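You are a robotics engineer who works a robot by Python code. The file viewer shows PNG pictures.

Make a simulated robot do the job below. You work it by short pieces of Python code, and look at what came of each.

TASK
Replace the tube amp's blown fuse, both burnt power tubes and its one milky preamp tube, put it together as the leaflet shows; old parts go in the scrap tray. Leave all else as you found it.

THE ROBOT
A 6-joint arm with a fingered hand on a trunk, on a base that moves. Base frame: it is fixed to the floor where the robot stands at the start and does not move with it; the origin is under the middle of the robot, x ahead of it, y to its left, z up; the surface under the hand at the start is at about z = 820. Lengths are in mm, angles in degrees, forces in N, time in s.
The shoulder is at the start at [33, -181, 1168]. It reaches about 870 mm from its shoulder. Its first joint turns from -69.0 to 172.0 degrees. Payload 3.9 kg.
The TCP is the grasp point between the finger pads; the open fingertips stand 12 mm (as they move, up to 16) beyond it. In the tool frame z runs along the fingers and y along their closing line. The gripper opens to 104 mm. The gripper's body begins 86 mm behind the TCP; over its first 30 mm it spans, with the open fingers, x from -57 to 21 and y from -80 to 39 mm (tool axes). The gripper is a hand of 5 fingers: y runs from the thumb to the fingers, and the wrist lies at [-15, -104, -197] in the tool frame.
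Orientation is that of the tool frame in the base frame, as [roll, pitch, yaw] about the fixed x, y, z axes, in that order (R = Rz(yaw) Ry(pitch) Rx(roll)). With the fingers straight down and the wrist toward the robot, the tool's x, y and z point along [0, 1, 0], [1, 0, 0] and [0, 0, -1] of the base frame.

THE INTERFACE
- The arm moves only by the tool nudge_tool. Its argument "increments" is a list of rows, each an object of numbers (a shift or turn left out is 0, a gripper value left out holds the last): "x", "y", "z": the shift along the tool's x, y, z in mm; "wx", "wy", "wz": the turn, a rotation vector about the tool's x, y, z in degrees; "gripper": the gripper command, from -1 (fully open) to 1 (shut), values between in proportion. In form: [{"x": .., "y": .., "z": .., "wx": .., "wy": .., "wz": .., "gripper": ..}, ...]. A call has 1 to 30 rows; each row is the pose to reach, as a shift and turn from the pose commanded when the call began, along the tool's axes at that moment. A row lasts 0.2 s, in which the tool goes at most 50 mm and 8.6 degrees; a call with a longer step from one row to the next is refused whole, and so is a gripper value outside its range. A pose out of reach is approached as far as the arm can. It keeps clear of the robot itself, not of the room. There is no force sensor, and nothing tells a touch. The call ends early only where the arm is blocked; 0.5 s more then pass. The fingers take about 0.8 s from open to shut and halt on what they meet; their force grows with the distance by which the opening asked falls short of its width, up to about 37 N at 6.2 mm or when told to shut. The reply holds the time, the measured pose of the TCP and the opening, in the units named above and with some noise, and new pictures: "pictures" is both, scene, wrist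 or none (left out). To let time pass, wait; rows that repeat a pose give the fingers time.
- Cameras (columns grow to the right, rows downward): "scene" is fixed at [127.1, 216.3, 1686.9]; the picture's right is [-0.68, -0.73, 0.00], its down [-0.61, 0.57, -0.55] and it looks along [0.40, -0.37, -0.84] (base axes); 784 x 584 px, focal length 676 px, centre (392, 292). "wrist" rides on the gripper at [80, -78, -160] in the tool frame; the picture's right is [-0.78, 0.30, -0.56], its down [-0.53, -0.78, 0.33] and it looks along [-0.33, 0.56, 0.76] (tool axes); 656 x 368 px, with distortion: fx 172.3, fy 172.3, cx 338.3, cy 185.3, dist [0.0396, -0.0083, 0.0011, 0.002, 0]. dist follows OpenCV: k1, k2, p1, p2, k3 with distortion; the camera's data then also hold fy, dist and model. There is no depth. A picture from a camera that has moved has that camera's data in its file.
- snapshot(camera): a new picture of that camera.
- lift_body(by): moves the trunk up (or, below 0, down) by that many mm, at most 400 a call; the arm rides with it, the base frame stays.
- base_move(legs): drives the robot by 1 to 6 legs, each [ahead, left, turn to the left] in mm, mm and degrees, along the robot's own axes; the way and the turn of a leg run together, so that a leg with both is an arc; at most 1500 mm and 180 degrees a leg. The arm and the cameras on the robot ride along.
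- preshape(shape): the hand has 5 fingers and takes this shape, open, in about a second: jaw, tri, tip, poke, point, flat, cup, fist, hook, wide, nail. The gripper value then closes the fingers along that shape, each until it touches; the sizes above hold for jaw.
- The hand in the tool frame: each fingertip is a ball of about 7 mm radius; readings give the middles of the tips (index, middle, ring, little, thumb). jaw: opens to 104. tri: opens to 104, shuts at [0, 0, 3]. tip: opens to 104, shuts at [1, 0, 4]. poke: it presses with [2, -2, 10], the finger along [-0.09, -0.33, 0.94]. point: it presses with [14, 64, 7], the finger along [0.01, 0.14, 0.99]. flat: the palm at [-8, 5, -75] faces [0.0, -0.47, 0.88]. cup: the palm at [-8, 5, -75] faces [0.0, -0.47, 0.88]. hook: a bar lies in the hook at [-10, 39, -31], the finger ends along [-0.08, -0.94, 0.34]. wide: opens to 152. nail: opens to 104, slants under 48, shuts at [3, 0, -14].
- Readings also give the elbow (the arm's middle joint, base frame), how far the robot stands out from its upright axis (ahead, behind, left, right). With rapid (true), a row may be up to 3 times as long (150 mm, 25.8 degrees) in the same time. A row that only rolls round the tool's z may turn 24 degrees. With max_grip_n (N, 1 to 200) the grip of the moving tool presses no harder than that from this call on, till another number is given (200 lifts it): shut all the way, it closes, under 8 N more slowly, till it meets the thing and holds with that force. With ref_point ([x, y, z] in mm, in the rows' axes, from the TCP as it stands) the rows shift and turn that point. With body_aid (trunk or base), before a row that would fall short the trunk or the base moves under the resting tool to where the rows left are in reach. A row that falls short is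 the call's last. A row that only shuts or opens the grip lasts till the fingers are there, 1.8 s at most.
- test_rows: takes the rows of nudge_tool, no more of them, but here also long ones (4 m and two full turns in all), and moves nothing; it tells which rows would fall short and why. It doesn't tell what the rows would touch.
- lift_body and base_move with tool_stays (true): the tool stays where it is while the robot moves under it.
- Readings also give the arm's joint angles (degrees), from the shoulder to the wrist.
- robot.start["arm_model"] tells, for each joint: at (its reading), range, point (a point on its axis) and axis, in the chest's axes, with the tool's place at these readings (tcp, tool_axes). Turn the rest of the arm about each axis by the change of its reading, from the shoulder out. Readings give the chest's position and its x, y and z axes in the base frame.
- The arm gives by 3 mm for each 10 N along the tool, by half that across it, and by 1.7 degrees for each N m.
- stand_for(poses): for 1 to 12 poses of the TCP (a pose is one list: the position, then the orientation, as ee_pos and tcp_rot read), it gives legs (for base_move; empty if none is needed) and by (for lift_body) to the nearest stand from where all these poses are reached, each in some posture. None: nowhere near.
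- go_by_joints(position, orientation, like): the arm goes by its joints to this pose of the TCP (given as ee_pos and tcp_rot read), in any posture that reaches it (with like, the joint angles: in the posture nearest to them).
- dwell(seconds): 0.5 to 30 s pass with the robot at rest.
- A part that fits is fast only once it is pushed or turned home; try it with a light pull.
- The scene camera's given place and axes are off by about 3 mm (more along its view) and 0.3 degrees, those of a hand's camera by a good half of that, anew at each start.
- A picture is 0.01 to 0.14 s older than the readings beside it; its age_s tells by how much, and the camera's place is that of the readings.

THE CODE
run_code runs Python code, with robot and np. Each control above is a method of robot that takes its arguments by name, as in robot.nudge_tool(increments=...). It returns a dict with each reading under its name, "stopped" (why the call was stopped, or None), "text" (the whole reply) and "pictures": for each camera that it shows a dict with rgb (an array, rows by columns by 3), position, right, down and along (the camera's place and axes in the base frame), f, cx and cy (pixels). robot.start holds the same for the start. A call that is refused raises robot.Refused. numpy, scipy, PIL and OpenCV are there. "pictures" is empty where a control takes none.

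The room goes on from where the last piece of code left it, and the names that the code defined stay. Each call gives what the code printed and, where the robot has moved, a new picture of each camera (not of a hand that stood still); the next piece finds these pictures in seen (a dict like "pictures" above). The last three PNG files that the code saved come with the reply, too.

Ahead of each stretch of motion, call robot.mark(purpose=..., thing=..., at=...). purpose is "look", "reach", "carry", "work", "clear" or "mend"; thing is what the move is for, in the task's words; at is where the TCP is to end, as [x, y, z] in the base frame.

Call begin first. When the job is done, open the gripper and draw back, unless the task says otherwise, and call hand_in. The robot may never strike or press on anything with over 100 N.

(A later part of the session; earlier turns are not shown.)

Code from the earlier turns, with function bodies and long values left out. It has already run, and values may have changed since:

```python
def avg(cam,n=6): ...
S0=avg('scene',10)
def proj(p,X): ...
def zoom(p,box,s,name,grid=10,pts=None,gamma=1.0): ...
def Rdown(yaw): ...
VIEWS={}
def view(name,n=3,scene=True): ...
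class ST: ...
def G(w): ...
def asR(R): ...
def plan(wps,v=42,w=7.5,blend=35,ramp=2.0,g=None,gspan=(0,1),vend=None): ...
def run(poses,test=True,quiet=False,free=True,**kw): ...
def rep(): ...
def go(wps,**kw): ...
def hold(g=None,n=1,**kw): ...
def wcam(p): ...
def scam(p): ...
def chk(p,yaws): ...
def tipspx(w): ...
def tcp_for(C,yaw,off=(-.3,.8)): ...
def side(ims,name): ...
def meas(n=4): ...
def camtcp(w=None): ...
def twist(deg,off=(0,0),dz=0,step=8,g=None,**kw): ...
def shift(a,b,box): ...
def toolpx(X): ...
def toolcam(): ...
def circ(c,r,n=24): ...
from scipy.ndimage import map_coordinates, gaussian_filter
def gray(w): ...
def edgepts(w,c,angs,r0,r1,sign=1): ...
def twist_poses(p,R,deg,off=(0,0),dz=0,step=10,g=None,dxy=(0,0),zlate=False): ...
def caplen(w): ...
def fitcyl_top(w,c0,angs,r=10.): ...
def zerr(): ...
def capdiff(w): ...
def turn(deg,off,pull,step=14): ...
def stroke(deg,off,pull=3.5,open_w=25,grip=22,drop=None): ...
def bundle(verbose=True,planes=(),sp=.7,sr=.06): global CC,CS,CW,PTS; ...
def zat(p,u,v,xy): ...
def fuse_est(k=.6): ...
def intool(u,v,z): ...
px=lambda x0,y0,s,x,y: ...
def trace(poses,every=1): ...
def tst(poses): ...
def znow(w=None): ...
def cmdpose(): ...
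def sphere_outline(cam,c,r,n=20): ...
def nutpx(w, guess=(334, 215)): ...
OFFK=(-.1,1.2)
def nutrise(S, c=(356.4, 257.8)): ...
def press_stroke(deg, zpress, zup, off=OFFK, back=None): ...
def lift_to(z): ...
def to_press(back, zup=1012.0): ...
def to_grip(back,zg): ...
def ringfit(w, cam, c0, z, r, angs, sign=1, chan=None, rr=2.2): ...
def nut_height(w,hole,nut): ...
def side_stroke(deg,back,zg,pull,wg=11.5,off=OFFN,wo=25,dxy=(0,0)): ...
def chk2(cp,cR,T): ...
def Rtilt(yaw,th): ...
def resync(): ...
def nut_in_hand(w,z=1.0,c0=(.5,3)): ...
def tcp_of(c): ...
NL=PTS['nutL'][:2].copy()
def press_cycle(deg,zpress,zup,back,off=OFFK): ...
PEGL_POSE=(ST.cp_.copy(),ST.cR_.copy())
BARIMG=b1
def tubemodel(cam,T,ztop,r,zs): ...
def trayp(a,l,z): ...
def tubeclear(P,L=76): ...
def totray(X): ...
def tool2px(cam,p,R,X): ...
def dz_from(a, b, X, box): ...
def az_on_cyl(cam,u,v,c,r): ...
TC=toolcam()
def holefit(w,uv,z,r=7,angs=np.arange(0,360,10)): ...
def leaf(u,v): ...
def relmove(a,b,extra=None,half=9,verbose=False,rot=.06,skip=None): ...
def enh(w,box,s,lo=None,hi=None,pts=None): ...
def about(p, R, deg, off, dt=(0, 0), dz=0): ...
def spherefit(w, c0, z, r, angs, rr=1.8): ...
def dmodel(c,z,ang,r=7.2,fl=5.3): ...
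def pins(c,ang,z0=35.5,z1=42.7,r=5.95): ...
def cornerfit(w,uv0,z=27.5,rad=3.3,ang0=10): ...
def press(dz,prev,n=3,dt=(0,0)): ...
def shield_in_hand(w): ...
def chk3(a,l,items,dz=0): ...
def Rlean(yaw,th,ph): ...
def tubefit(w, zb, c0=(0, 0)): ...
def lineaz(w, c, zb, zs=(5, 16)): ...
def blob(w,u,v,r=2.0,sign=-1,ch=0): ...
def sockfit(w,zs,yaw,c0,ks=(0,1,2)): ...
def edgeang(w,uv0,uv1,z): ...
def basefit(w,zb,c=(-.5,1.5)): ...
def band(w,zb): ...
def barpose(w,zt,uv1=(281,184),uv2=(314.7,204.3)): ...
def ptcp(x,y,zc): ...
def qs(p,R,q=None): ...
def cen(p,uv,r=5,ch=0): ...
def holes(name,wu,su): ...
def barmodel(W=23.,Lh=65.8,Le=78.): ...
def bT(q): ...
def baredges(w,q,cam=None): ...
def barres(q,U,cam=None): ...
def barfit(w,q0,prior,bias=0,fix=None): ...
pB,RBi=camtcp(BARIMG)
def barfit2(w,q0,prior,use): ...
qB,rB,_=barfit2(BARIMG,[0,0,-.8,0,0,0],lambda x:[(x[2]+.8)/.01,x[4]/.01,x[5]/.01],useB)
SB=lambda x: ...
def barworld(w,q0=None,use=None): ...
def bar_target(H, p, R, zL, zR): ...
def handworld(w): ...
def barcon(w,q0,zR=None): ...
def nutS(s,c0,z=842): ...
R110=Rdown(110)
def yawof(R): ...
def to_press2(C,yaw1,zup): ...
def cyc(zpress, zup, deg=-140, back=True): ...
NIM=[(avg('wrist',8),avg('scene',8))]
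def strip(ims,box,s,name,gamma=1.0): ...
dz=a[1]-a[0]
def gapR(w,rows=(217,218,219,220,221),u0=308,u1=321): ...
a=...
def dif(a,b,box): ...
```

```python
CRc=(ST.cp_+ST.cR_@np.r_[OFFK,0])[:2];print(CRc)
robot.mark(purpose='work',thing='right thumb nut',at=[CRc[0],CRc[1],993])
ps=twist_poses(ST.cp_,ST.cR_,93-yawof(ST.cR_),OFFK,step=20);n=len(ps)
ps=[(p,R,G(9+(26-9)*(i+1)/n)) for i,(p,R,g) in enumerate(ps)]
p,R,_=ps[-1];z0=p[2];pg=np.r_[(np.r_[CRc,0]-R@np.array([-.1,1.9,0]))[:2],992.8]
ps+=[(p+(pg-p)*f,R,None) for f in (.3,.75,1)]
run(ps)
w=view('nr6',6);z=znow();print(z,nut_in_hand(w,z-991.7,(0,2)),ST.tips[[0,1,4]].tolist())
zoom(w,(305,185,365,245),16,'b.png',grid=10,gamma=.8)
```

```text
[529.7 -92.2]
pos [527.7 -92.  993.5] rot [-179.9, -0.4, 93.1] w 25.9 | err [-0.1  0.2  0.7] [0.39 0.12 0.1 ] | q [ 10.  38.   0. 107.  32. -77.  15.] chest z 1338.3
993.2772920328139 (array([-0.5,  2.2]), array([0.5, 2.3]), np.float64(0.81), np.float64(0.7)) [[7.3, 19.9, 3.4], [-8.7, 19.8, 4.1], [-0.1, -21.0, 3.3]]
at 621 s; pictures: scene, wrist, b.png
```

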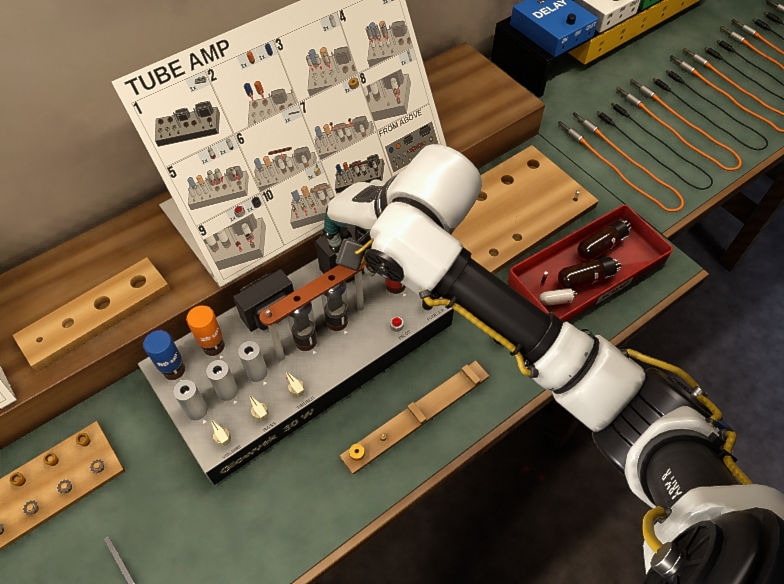

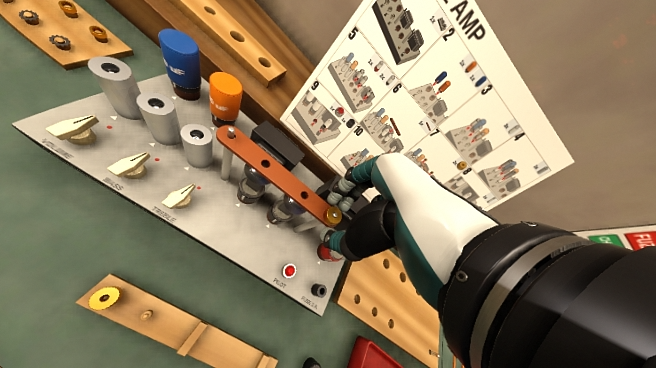

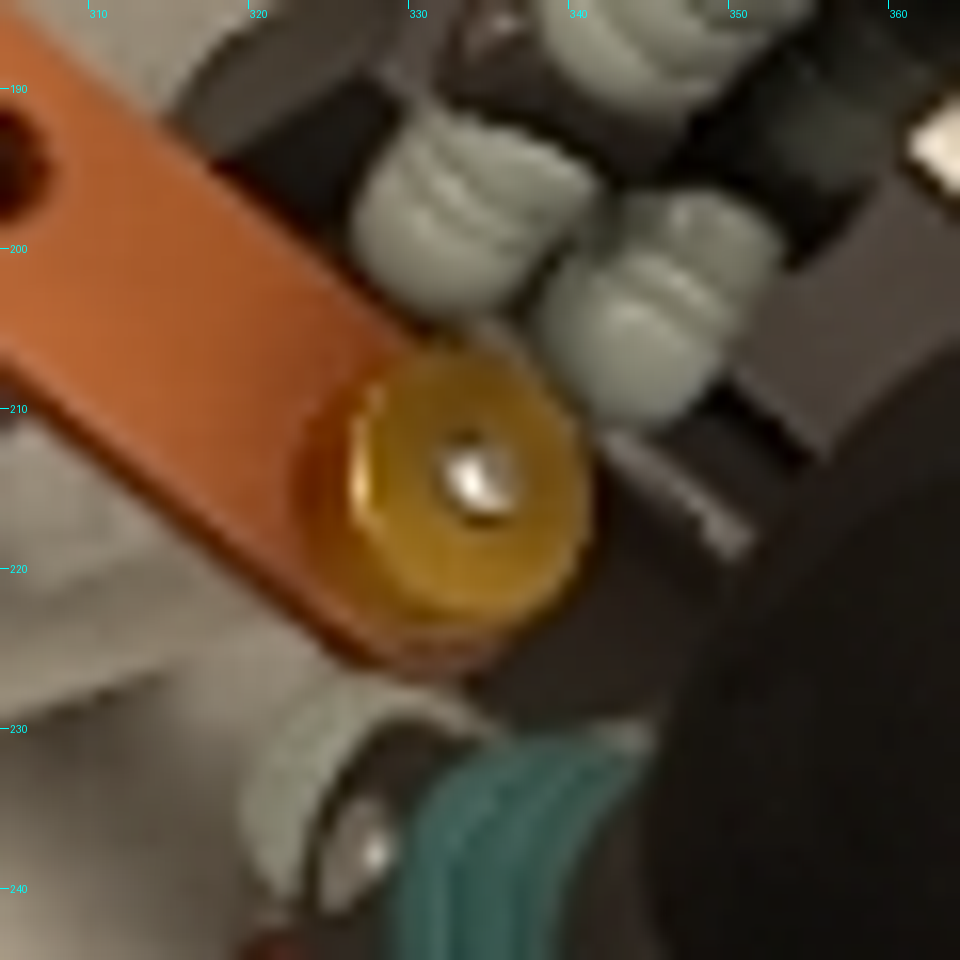

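```python
p=ST.cp_.copy();R=ST.cR_.copy()
run([(p,R,G(18)),(p,R,G(11.5)),(p,R,None)],max_grip_n=18)
wa=avg('wrist',8);print(ST.tips[[0,1,4]].tolist())
run(twist_poses(p,R,-37,(-.1,1.9),step=10))
wb=avg('wrist',8);print(ST.tips[[0,1,4]].tolist(),znow())
strip([wa,wb],(315,190,360,235),15,'b.png',.7)
```

```text
pos [527.2 -92.4 993.8] rot [179.9, -0.3, 93.0] w 16.8 | err [-0.6 -0.2  1. ] [ 0.3  -0.08 -0.  ] | q [ 10.  38.   0. 107.  32. -77.  15.] chest z 1338.3
[[8.7, 14.8, 4.2], [-9.7, 13.8, 3.0], [0.3, -12.9, 2.3]]
pos [526.9 -90.1 992.8] rot [-180.0, -0.2, 55.9] w 14.6 | err [-1.28  0.95  0.  ] [ 0.17 -0.11 -0.1 ] | q [ 16.  21.   0. 104.  -3. -91.  40.] chest z 1338.9
[[9.2, 12.8, 3.0], [-9.7, 13.8, 3.0], [-2.8, -12.6, 2.1]] 993.3207449285313
at 624 s; pictures: scene, wrist, b.png
```

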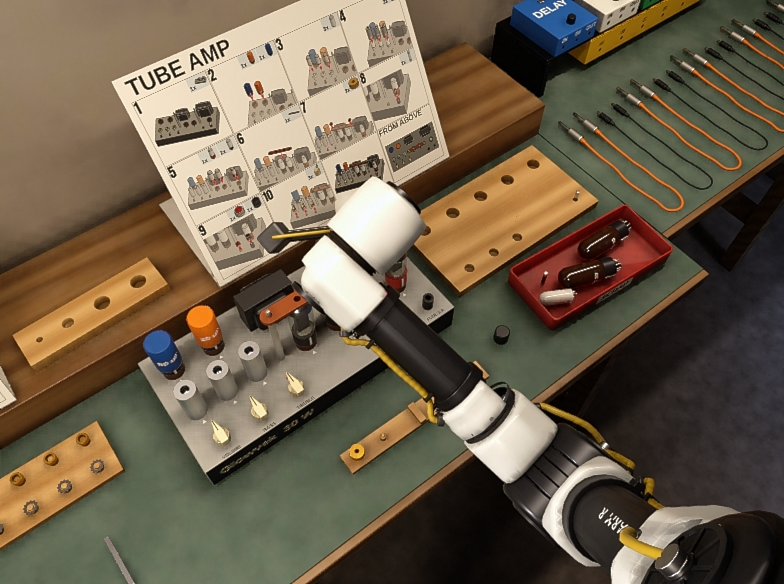

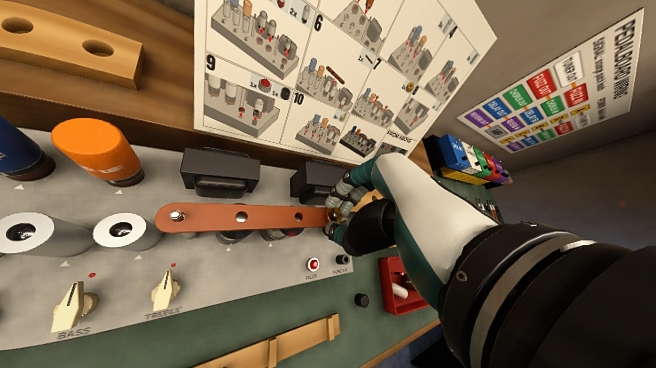

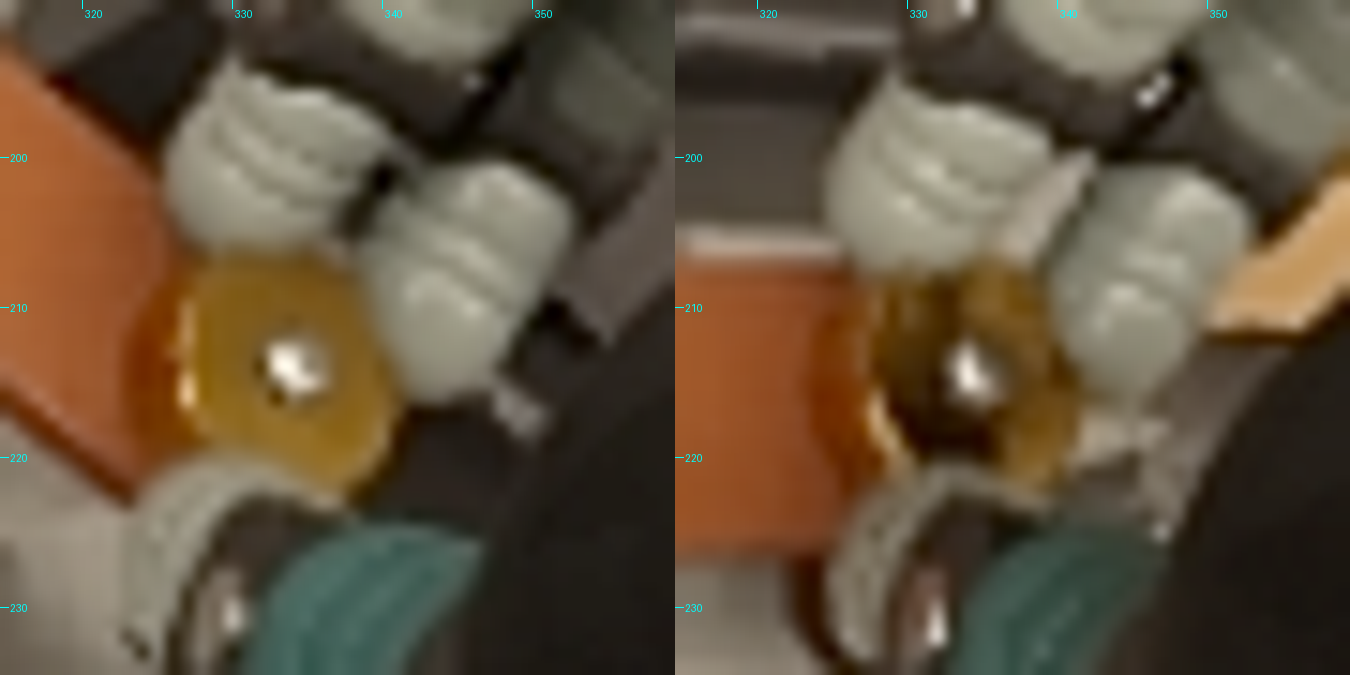

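```python
p=ST.cp_.copy();R=ST.cR_.copy()
s=avg('scene',6)
print(shift(VIEWS['nr0']['s'],s,(348,442,368,462)))
tgtL=PEGL_POSE[0]+np.array([.6,-.5,0]);tgtL[2]=843.3
hov=tgtL+[0,0,16]
P=[(p,R,G(20)),(p,R,G(27))]
ST_save=(ST.cp_.copy(),ST.cR_.copy())
P2=plan([(p+[0,0,24],R,12),(np.array([440,-20,985.]),Rdown(88),50),(tgtL+[0,0,50],R110,20),(hov,R110)],v=42,ramp=2.2)
trace(P2);t=tst(P+P2);print(t);assert t[0].startswith('every')
robot.mark(purpose='reach',thing='left thumb nut',at=tgtL.tolist())
run(P+P2)
w=view('nL0',5);s=VIEWS['nL0']['s'];z=znow();print(z)
c2=ringfit(w,TC,(0,2),z-842,3.,range(0,360,15),chan=(0,1,0),sign=1,rr=2.2);print(c2)
zoom(w,(295,175,375,250),13,'b.png',grid=10,pts=proj(TC,np.r_[c2[0],z-842]))
strip([S0,s],(340,240,376,276),16,'a.png')
print(shift(S0,s,(346,248,368,268)))
```

```text
[-1.8700000047683716, -0.7200000286102295]
[ 528.  -91. 1003.] [ 16.  22. 103.  -1. -91.  40.] e0 elbow[ 159.  -38. 1055.]
[ 518.  -83. 1013.] [ 15.  23. 108.   1. -93.  38.] e0 elbow[ 151.  -45. 1054.]
[ 498.  -67. 1006.] [ 10.  24. 113.   5. -91.  35.] e0 elbow[ 127.  -54. 1049.]
[479. -51. 999.] [  5.  26. 118.   9. -89.  31.] e0 elbow[ 103.  -63. 1046.]
[459. -35. 990.] [  0.  27. 123.  12. -87.  28.] e0 elbow[  79.  -71. 1045.]
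[440. -18. 976.] [ -4.  27. 126.  15. -83.  23.] e0 elbow[  55.  -74. 1043.]
[421.   0. 955.] [ -9.  25. 127.  16. -79.  17.] e0 elbow[  30.  -67. 1038.]
[402.  20. 926.] [-12.  21. 127.  17. -75.   8.] e0 elbow[   6.  -49. 1032.]
[385.  38. 896.] [-15.  17. 125.  18. -71.  -1.] e0 elbow[ -14.  -30. 1027.]
[381.  42. 869.] [-16.  15. 121.  18. -67.  -5.] e0 elbow[ -21.  -19. 1025.]
[381.  42. 859.] [-16.  14. 120.  18. -66.  -6.] e0 elbow[ -23.  -16. 1024.]
['every row is in reach']
pos [380.1  43.3 859.7] rot [179.8, 0.2, 109.9] w 27.1 | err [-1.14  1.67  0.4 ] [-0.12 -0.26 -0.1 ] | q [-16.  13.   0. 121.  16. -66.  -6.] chest z 1337.2
860.250689657882
(array([-0.1,  4.3]), np.float64(0.07075337520948954), np.float64(-0.0018152514739782077))
[0.11999999731779099, 0.05000000074505806]
at 628 s; pictures: scene, wrist, b.png, a.png
```

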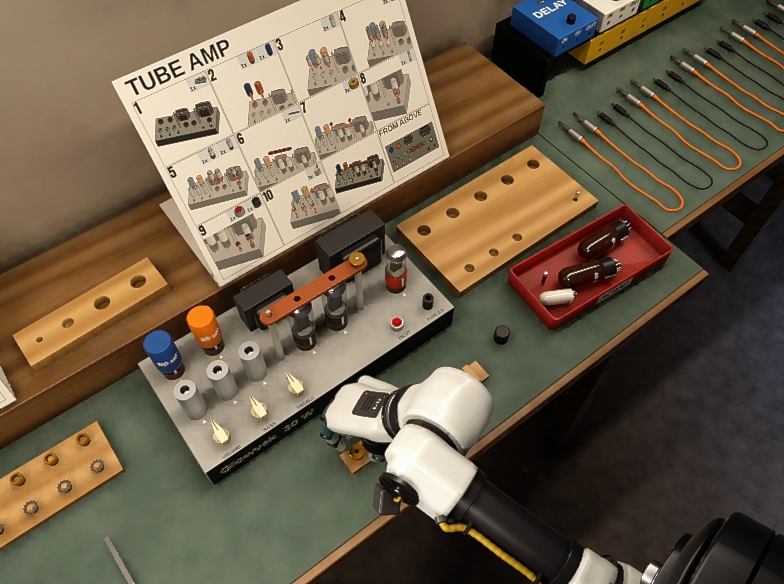

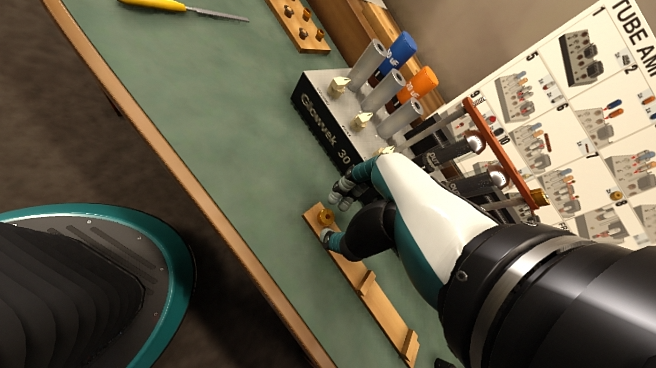

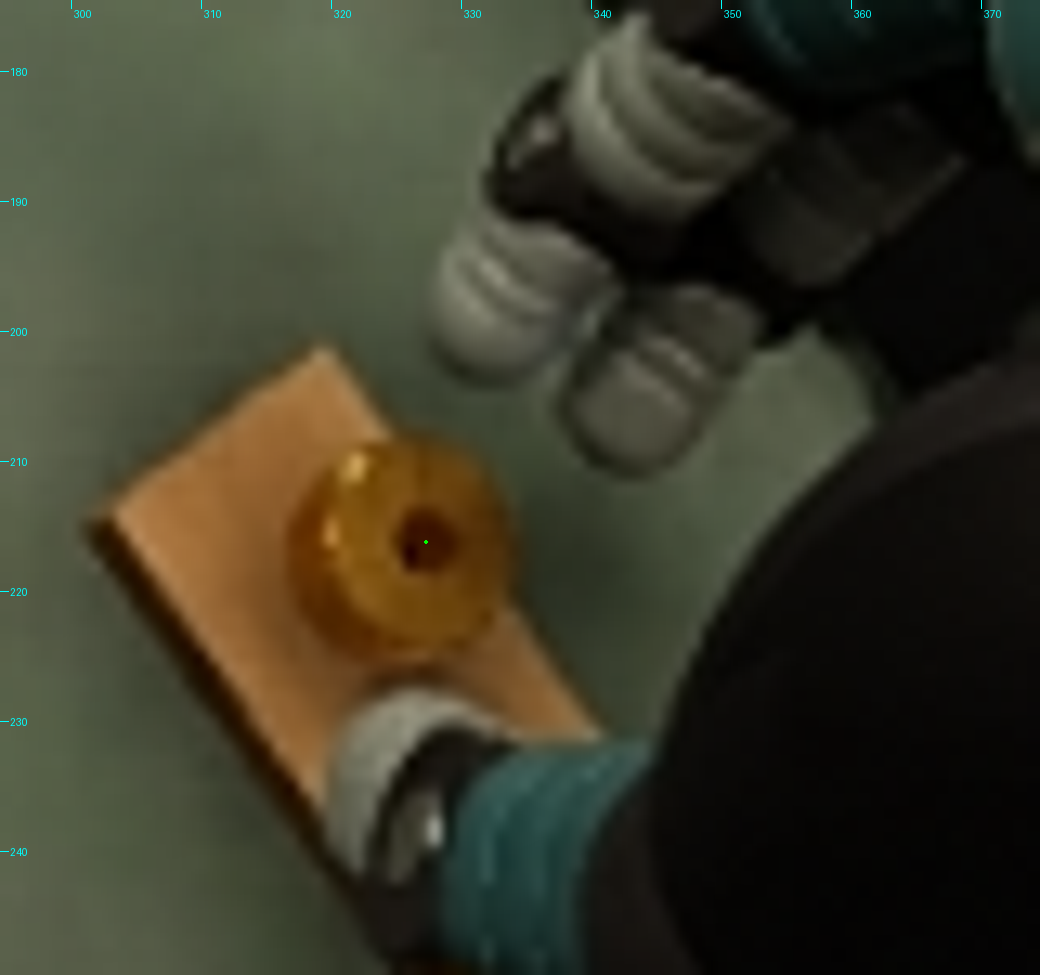

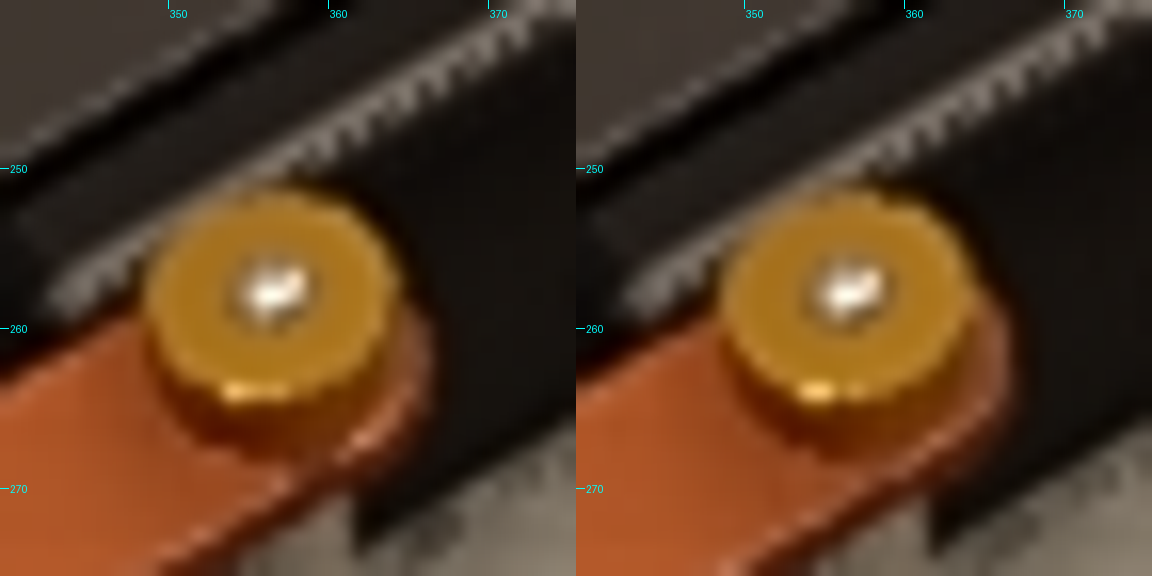

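```python
tgt=ST.cp_+ST.cR_@np.r_[c2[0]-np.array([.5,2.7]),0];tgt[2]=843.4;print(tgt)
go([(np.r_[tgt[:2],853],R110,3),(tgt,R110)],v=7,ramp=1.2)
w=view('nL1',4,scene=False);z=znow();a=nut_in_hand(w,z-842,(0,2));print(z,a)
d=a[1]-np.array([.6,2.6]);assert np.linalg.norm(d)<2.5
p=ST.cp_+ST.cR_@np.r_[d*.7,0]
robot.mark(purpose='carry',thing='left thumb nut',at=[NL[0],NL[1],996.5])
run([(p,R110,G(19)),(p,R110,G(11.5)),(p,R110,None)],max_grip_n=12)
run([(p+[0,0,z],R110,None) for z in (2,7,14)])
w=view('nL2',5);print(ST.tips[[0,1,4]].tolist())
for z in (0,1): print(z,nut_in_hand(w,z,(0,2)))
zoom(w,(295,175,375,250),13,'b.png',grid=10)
```

```text
[382.9  41.6 843.4]
pos [381.6  41.5 844.7] rot [179.9, 0.2, 109.9] w 27.1 | err [-1.33 -0.14  1.3 ] [-0.15 -0.16 -0.1 ] | q [-16.  12.   0. 118.  16. -64.  -8.] chest z 1337.2
843.9620957537954 (array([0.9, 1.9]), array([0.8, 3.5]), np.float64(0.58), np.float64(0.32))
pos [383.2  42.8 843.7] rot [179.8, 0.2, 109.9] w 16.4 | err [-0.27  0.8   0.3 ] [-0.12 -0.26 -0.1 ] | q [-16.  12.   0. 118.  16. -64.  -8.] chest z 1337.2
pos [385.2  42.3 856.6] rot [179.8, 0.2, 109.9] w 16.9 | err [ 1.73  0.3  -0.8 ] [-0.12 -0.26 -0.1 ] | q [-16.  13.   0. 120.  17. -66.  -7.] chest z 1337.2
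[[8.8, 16.1, 4.3], [-8.7, 11.9, 3.0], [0.2, -12.0, 2.0]]
0 (array([2.5, 2.7]), array([2.8, 4.1]), np.float64(0.5), np.float64(0.05))
1 (array([1.9, 3.3]), array([2.3, 4.6]), np.float64(0.47), np.float64(0.07))
at 632 s; pictures: scene, wrist, b.png
```

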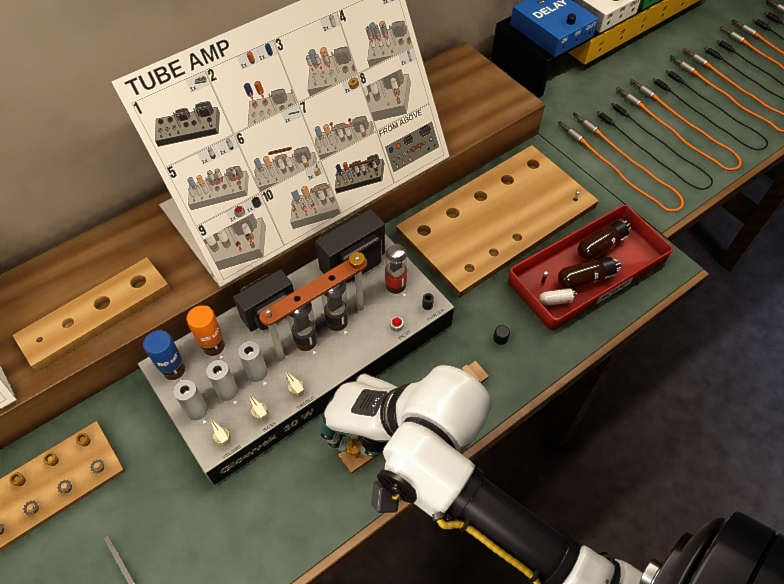

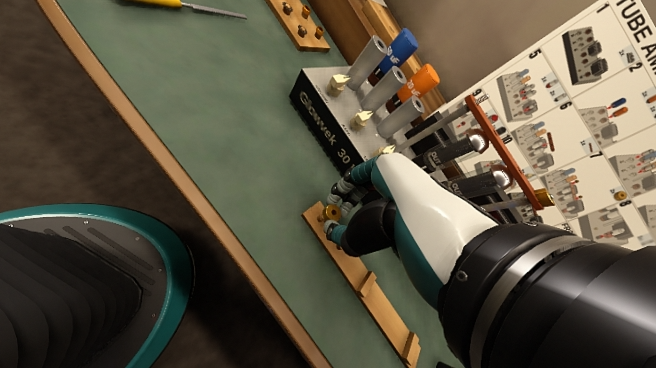

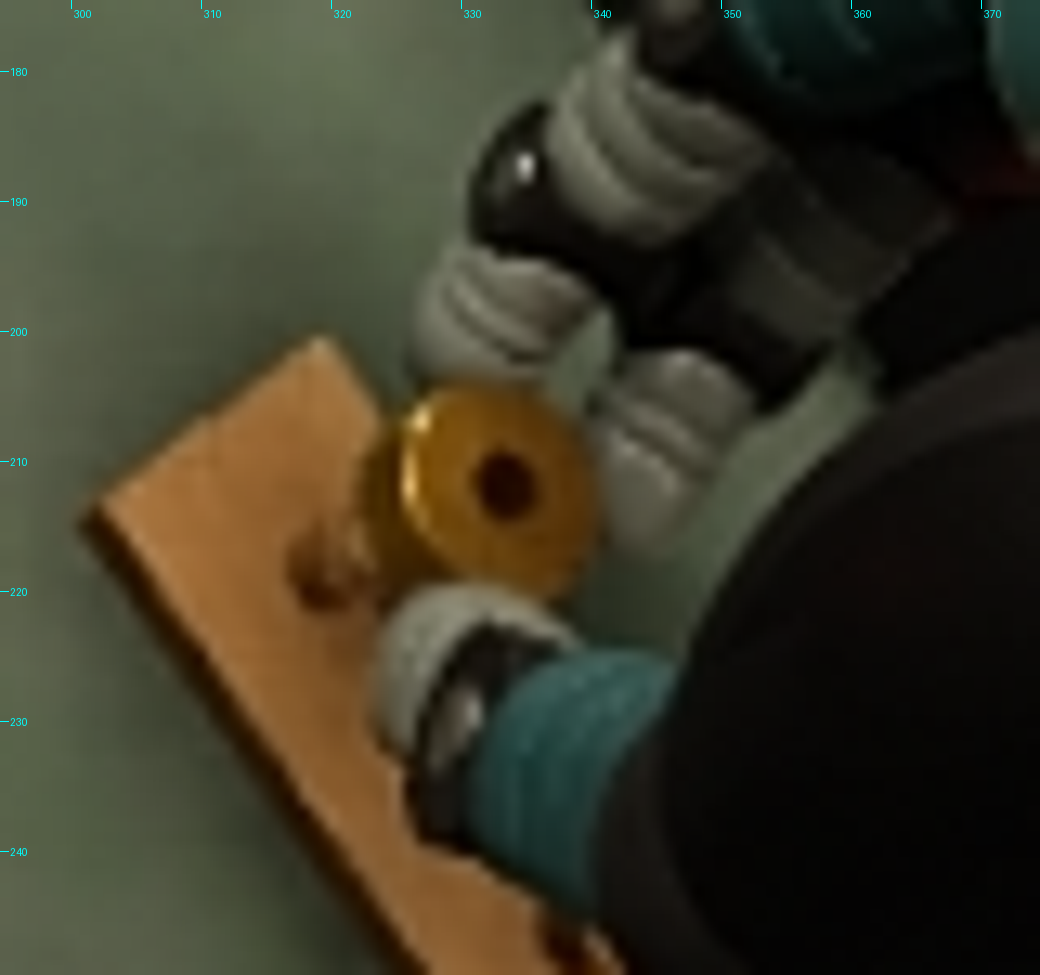

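```python
R122=Rdown(122)
CL=np.array([542.6,39.1])
pre=np.r_[CL-(R122@np.array([2.3+19,4.2,0]))[:2],1011.];print(pre,proj(TC,np.array([21.3,4.2,17.9])))
P=plan([(np.array([398,38,915.]),R110,35),(np.array([465,25,1015.]),Rdown(117),40),(np.r_[pre[0]-22,pre[1],1018.],R122,14),(pre,R122)],v=40,ramp=2.5)
trace(P);t=tst(P);print(t);assert t[0].startswith('every')
run(P)
w=view('nL3',8);print(ST.tips[[0,1,4]].tolist(),znow())
for z in (0,1): print(z,nut_in_hand(w,z,(2,3)))
zoom(w,(295,175,375,250),13,'b.png',grid=10)
```

```text
[ 550.3   18.8 1011. ] [312.8 207.5]
[385.  41. 865.] [-15.  14. 120.  18. -67.  -6.] e0 elbow[ -17.  -17. 1021.]
[391.  40. 885.] [-14.  16. 123.  19. -70.  -4.] e0 elbow[  -9.  -25. 1022.]
[402.  37. 916.] [-11.  19. 126.  21. -75.  -2.] e0 elbow[  10.  -39. 1025.]
[419.  34. 946.] [ -7.  22. 127.  25. -80.  -0.] e0 elbow[  37.  -56. 1031.]
[438.  30. 974.] [ -2.  26. 126.  30. -83.   0.] e0 elbow[  67.  -70. 1040.]
[ 459.   26. 1001.] [  4.  28. 124.  35. -87.  -0.] e0 elbow[  99.  -78. 1050.]
[ 489.   23. 1016.] [ 11.  28. 119.  38. -89.  -5.] e0 elbow[ 134.  -72. 1058.]
[ 522.   19. 1017.] [ 18.  26. 111.  39. -90. -11.] e0 elbow[ 165.  -57. 1064.]
[ 543.   19. 1013.] [ 21.  24. 105.  38. -89. -14.] e0 elbow[ 183.  -45. 1068.]
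[ 550.   19. 1011.] [ 23.  23. 103.  37. -89. -15.] e0 elbow[ 188.  -40. 1069.]
['every row is in reach']
pos [ 549.5   20.2 1011.6] rot [-179.9, -0.3, 122.2] w 14.9 | err [-0.83  1.39  0.6 ] [0.2  0.24 0.2 ] | q [ 22.  23.   0. 104.  37. -90. -15.] chest z 1338.7
[[7.7, 16.3, 3.8], [-8.7, 11.9, 3.0], [0.2, -12.0, 2.0]] 1011.712588724635
0 (array([3.2, 2.2]), array([3. , 3.7]), np.float64(0.53), np.float64(0.09))
1 (array([2.6, 2.7]), array([2.5, 4.2]), np.float64(0.45), np.float64(0.07))
at 635 s; pictures: scene, wrist, b.png
```

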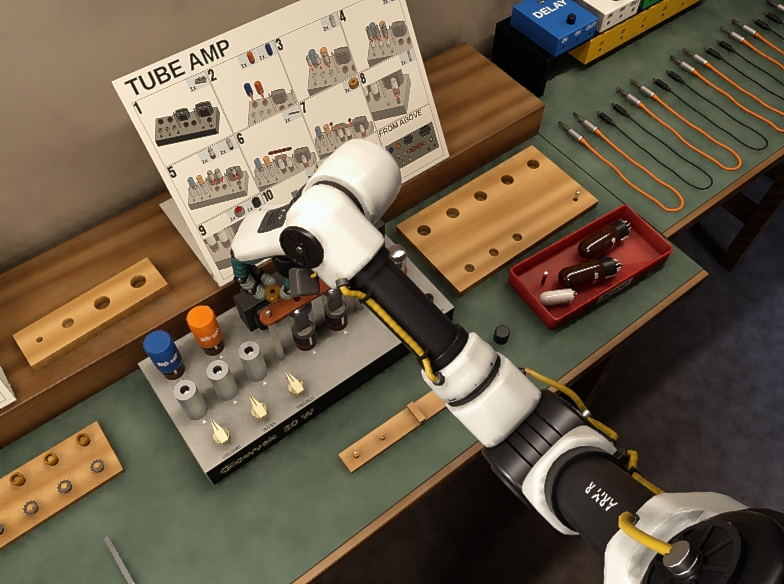

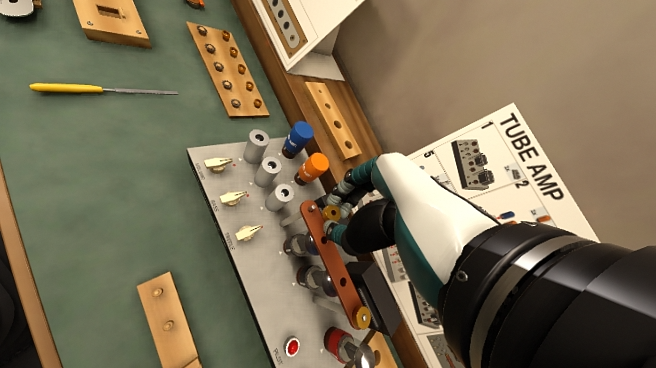

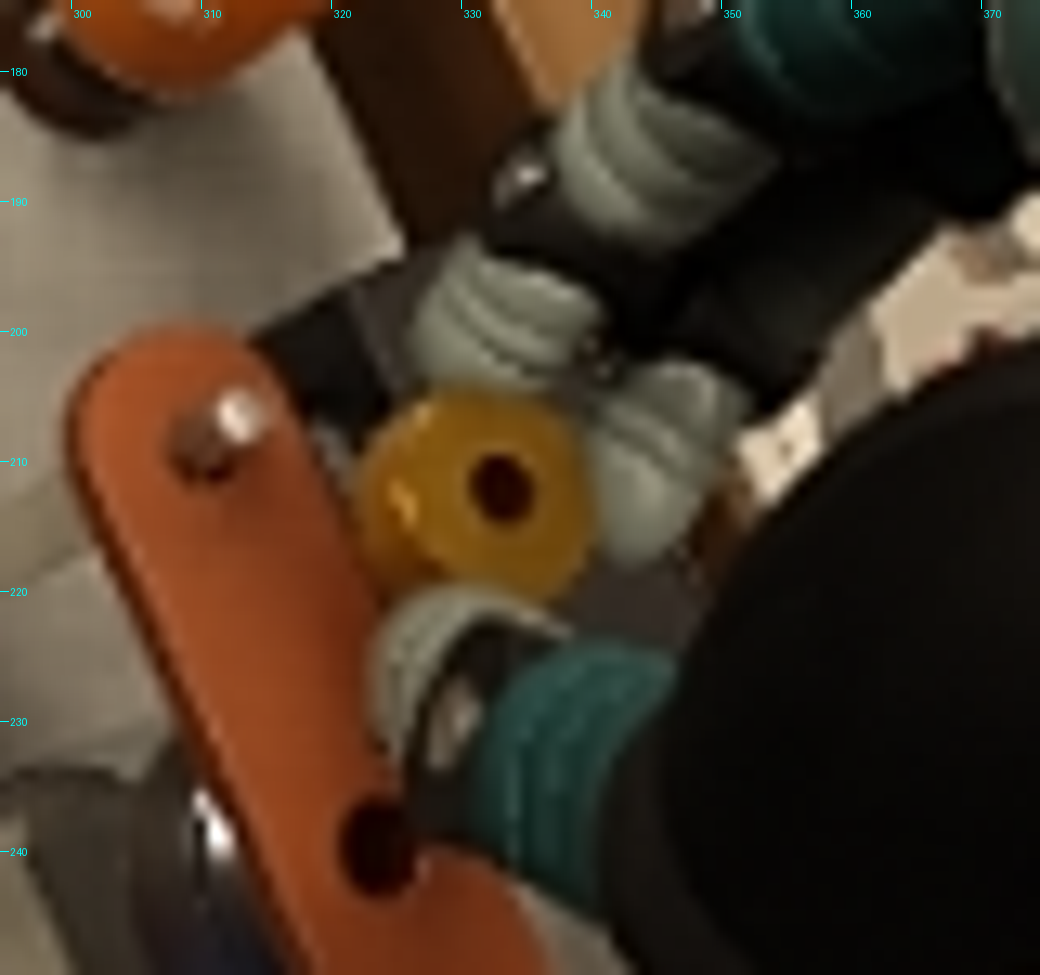

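```python
w=VIEWS['nL3']['w'];z=1011.7
a=intool(313.0,206.7,z-992.6);print(a)
b=ringfit(w,TC,a[:2],z-992.4,2.5,range(-120,150,15),chan=(0,0,1),sign=-1,rr=1.2);print(b)
# bar end arc
e=ringfit(w,TC,a[:2],z-983.4,11.1,range(-30,120,8),chan=(1,0,-1),sign=-1,rr=1.5);print(e)
# same two measures in the seated picture
a0=intool(284.7,179.3,pB[2]-992.6);b0=ringfit(BARIMG,TC,a0[:2],pB[2]-992.4,2.5,range(-120,150,15),chan=(0,0,1),sign=-1,rr=1.2);print(a0,b0,bT(qB)@[65.8,0,0]+qB[:3])
enh(w,(295,192,345,226),20,pts=proj(TC,np.array([np.r_[b[0],z-992.4],np.r_[e[0],z-983.4],np.r_[b[0],z-983.4]]))).save('b.png')
print(nut_in_hand(w,1.5,(2,3)))
```

```text
[21.   5.7 19.1]
(array([20.8,  6.1]), np.float64(0.09739288694526027), np.float64(-0.09739288694526027))
(array([22.2,  5.2]), np.float64(0.4078594385307035), np.float64(0.06889223801155353))
[ 67.    1.2 -10.2] (array([67.4,  1.7]), np.float64(0.23681095634153881), np.float64(-0.23681095634153881)) [66.9  0.7 -0.8]
(array([2.4, 3. ]), array([2.3, 4.4]), np.float64(0.45), np.float64(0.07))
at 635 s; pictures: b.png
```

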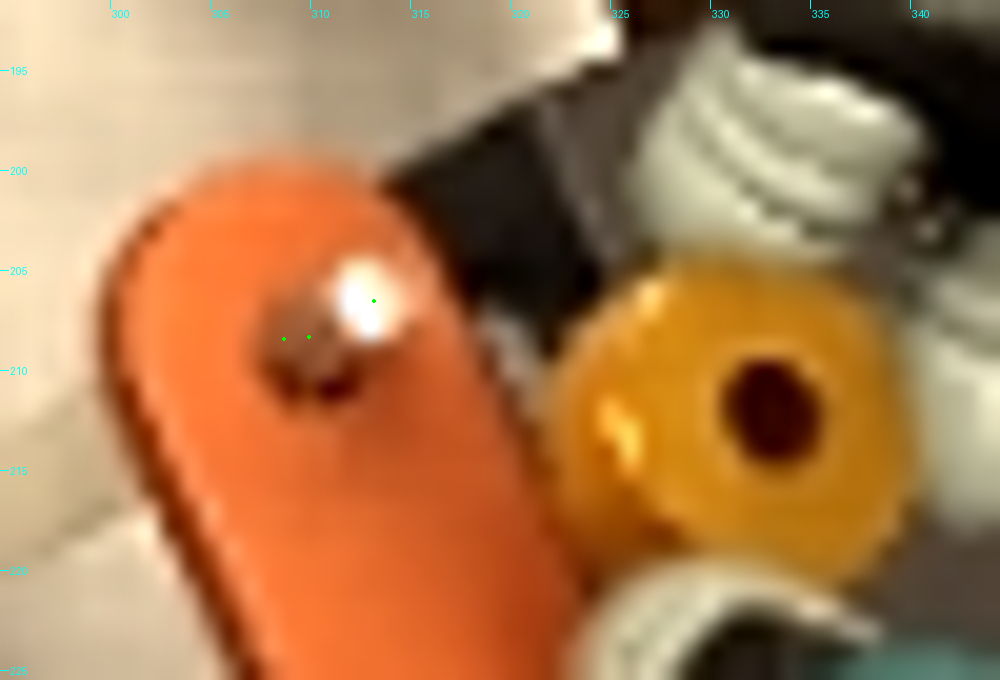

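```python
w0=VIEWS['nL3']['w'];p00,R00=camtcp(w0);stud=R122@np.array([20.8,5.6,0])
p=ST.cp_+R122@np.array([18.5,1.2,0]);p[2]=1004.3
go([(np.r_[p[:2],1010],R122,4),(p,R122)],v=9,ramp=1.5)
w=view('nL4',6,scene=False);m=relmove(w0,w,rot=.3,verbose=True);n=nut_in_hand(w,1.5,(2,3))[1]
err=m[:2]+(R122@np.r_[n,0])[:2]-stud[:2];print(m,n,'nut minus stud',err)
assert np.linalg.norm(err)<1.8
p=ST.cp_-np.r_[err,0]*.8
run([(p+[0,0,d],R122,None) for d in (-1.2,-3.5,-6,-7.8)])
w2=view('nL5',6)
print(relmove(w,w2,rot=.3),znow(),nut_in_hand(w2,1.5,(1,2)),ST.tips[[0,1,4]].tolist())
zoom(w2,(295,175,375,250),13,'b.png',grid=10)
```

```text
pos [ 540.9   34.9 1002.5] rot [-179.9, -0.3, 122.2] w 14.9 | err [-0.64 -0.24 -1.8 ] [0.2  0.24 0.2 ] | q [ 21.  20.   0. 106.  34. -90. -15.] chest z 1338.7
32 pts rms 0.49475736621072514
[-9.2 16.2 -7.2 -0.2 -0.1 -0. ] [2.4 4.4] nut minus stud [-0.4 -0. ]
pos [542.5  36.2 995.9] rot [-180.0, -0.3, 122.2] w 15.5 | err [ 0.6   1.04 -0.6 ] [0.25 0.16 0.2 ] | q [ 20.  20.   0. 105.  34. -89. -15.] chest z 1338.7
[ 0.7  1.  -7.   0.  -0.1 -0. ] 995.9731202693741 (array([2.5, 3.1]), array([2.8, 3.1]), np.float64(0.58), np.float64(0.96)) [[7.7, 16.3, 3.8], [-9.1, 11.0, 3.1], [0.2, -12.0, 2.0]]
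at 638 s; pictures: scene, wrist, b.png
```

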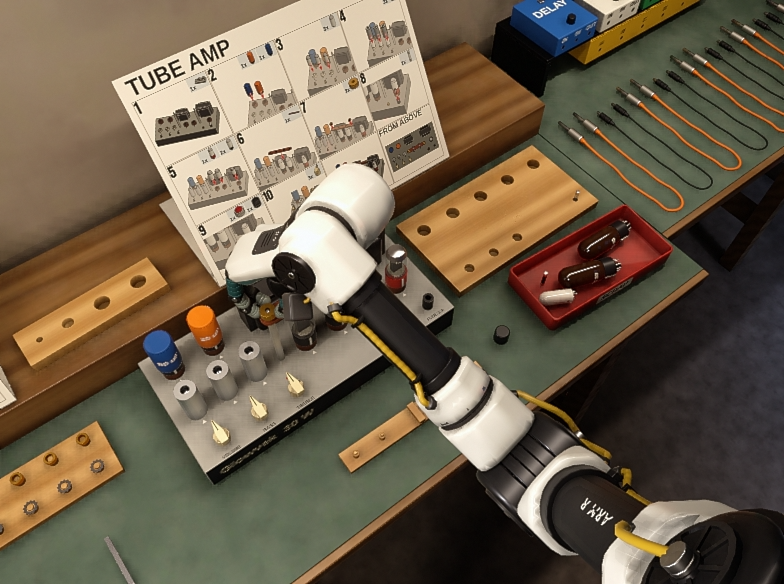

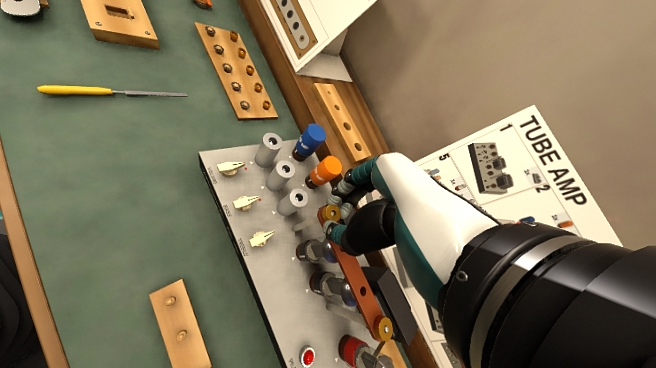

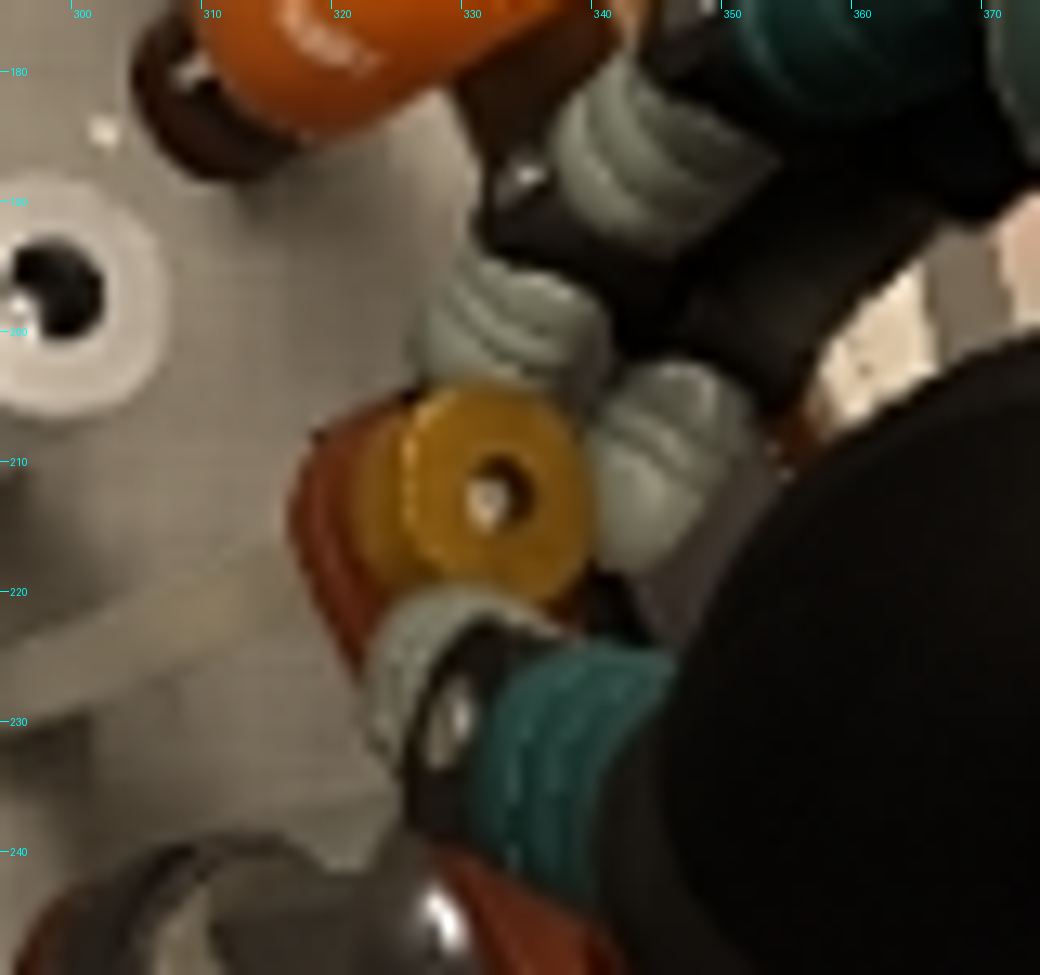

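```python
robot.mark(purpose='work',thing='left thumb nut',at=[CL[0],CL[1],1002])
p=ST.cp_+[0,0,-.7]
ps=[(p,R122,None)]+twist_poses(p,R122,-38,(1.8,3.4),dz=-.2,step=12)
run(ps)
w=view('nL6',5,scene=False);print(znow(),nut_in_hand(w,1,(1,2)),ST.tips[[0,1,4]].tolist())
CL=np.array([543.0,39.0])
to_press2(CL,176,1014)
LIM=[(avg('wrist',8),avg('scene',8))]
for k in range(3):
    cyc(1002.0-.3*k,1013.5,-132)
    LIM.append((avg('wrist',8),avg('scene',8)))
strip([a for a,b in LIM],(305,195,350,240),8,'b.png',.7)
strip([S0]+[b for a,b in LIM[1:]],(250,295,286,331),10,'a.png')
```

```text
pos [539.7  37.6 995.2] rot [179.8, -0.2, 83.9] w 13.5 | err [-0.56  0.55 -0.4 ] [ 0.18 -0.22 -0.1 ] | q [ 19.   5.   0. 107.  -3. -89.  12.] chest z 1338.8
995.6380706662488 (array([3.1, 2.5]), array([3.6, 2.2]), np.float64(0.17), np.float64(0.49)) [[9.4, 15.6, 3.6], [-9.1, 11.0, 3.1], [0.2, -12.0, 2.0]]
contact z 1007.7 cmd 1002.0 xy [1.2 0.4] yaw 0.2 [[8.7, 12.5, 4.2], [-8.9, 10.6, 2.5], [0.0, -11.7, 3.0]]
contact z 1005.6 cmd 1001.7 xy [-0.7  0.2] yaw 0.2 [[8.3, 8.5, 1.8], [-9.2, 8.7, 1.6], [-1.0, -8.6, 0.3]]
contact z 1006.9 cmd 1001.4 xy [0.6 0.7] yaw 0.4 [[9.1, 11.4, 3.8], [-8.4, 11.1, 3.6], [0.9, -12.6, 3.3]]
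at 659 s; pictures: scene, wrist, b.png, a.png
```

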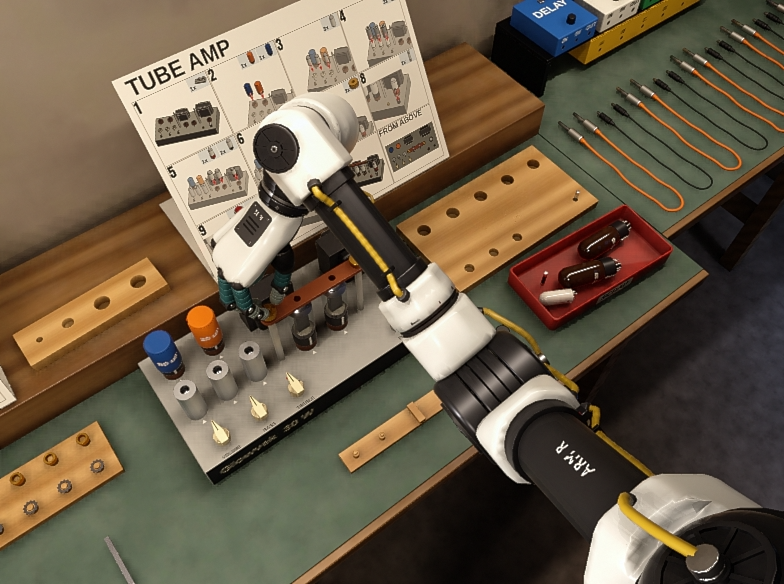

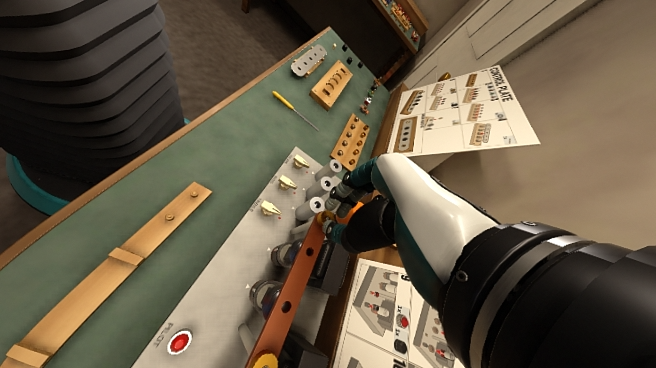

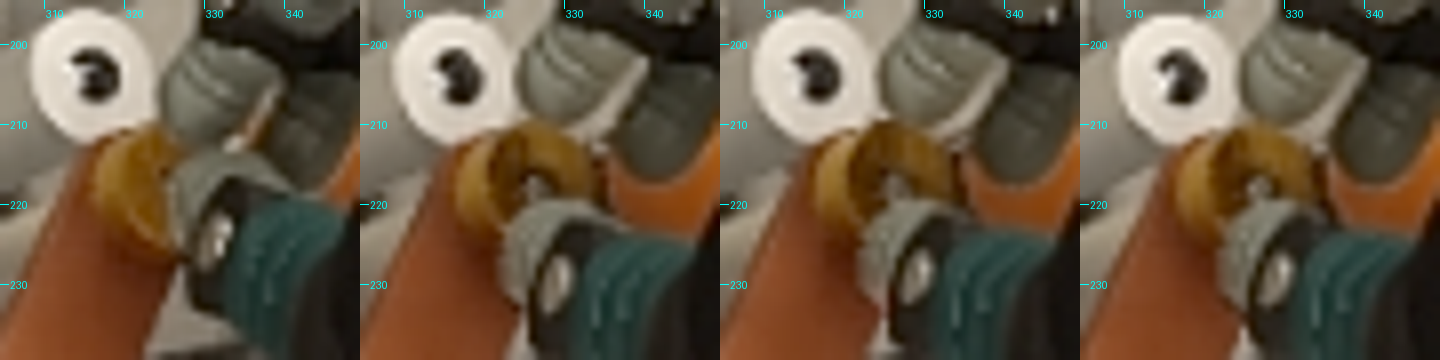

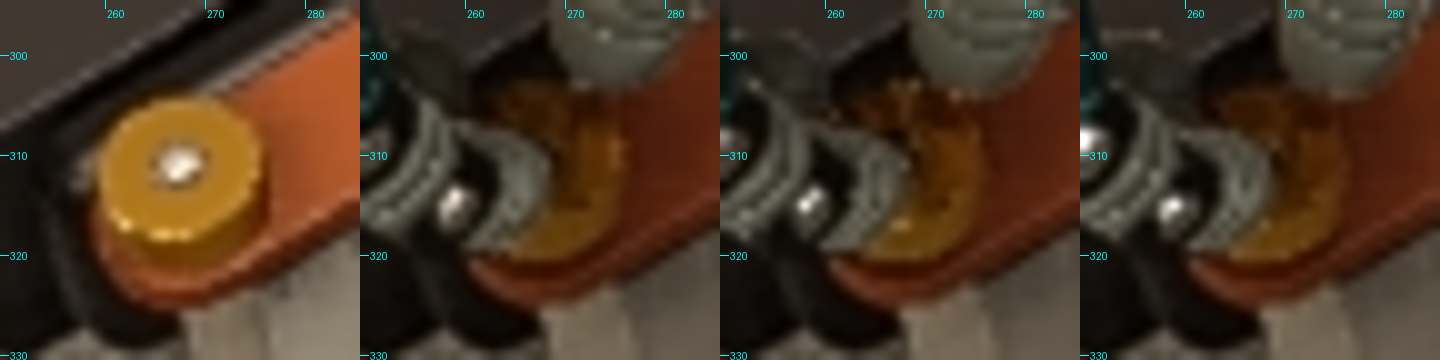

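```python
def lowL(s):
    f=s['rgb'].astype(float);vs=np.arange(317.5,324,.05);o=[]
    for u in (266,267,268,269):
        ch=lambda k:gaussian_filter(map_coordinates(f[...,k],[vs,u+0*vs],order=3),6)
        ratio=ch(1)/np.maximum(ch(0),1)
        o.append(vs[np.argmin(np.gradient(ratio))])
    return round(float(np.mean(o)),2)
print('seated',lowL(S0),[lowL(b) for a,b in LIM])
zs=[]
for k in range(3,10):
    zs.append(cyc(1002.0-.34*k,1013.5-.34*(k-2),-132))
    LIM.append((avg('wrist',8),avg('scene',8)));print(lowL(LIM[-1][1]))
    if k>=8 and zs[-1]<1002.5: break
strip([a for a,b in LIM[-8:]],(305,195,350,240),8,'b.png',.7)
strip([S0]+[b for a,b in LIM[-7:]],(250,295,286,331),10,'a.png',.8)
```

```text
seated 320.05 [320.81, 320.88, 320.94, 321.03]
contact z 1006.6 cmd 1000.98 xy [0.4 0.2] yaw -0.0 [[9.1, 11.4, 3.8], [-8.6, 10.5, 2.3], [0.9, -12.6, 3.3]]
321.19
contact z 1006.5 cmd 1000.64 xy [0.7 0.1] yaw -0.0 [[9.1, 11.4, 3.8], [-8.0, 11.2, 2.9], [0.9, -12.6, 3.3]]
321.41
contact z 1005.8 cmd 1000.3 xy [ 1.7 -0.8] yaw 0.3 [[9.1, 11.4, 3.8], [-9.7, 9.8, 3.6], [0.9, -12.6, 3.3]]
321.43
contact z 1005.9 cmd 999.96 xy [0.8 0.6] yaw 0.1 [[9.1, 11.4, 3.8], [-8.6, 10.9, 4.4], [0.9, -12.6, 3.3]]
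321.53
contact z 1006.1 cmd 999.62 xy [0.4 1.4] yaw 0.2 [[9.1, 11.4, 3.8], [-8.7, 10.9, 3.9], [0.9, -12.6, 3.3]]
321.59
contact z 1006.1 cmd 999.28 xy [ 0.5 -0. ] yaw 0.1 [[9.1, 11.4, 3.8], [-8.7, 10.9, 3.9], [0.9, -12.6, 3.3]]
321.63
contact z 1005.3 cmd 998.94 xy [1.5 1. ] yaw 0.2 [[9.1, 11.4, 3.8], [-8.7, 11.1, 4.1], [0.9, -12.6, 3.3]]
320.29
at 697 s; pictures: scene, wrist, b.png, a.png
```

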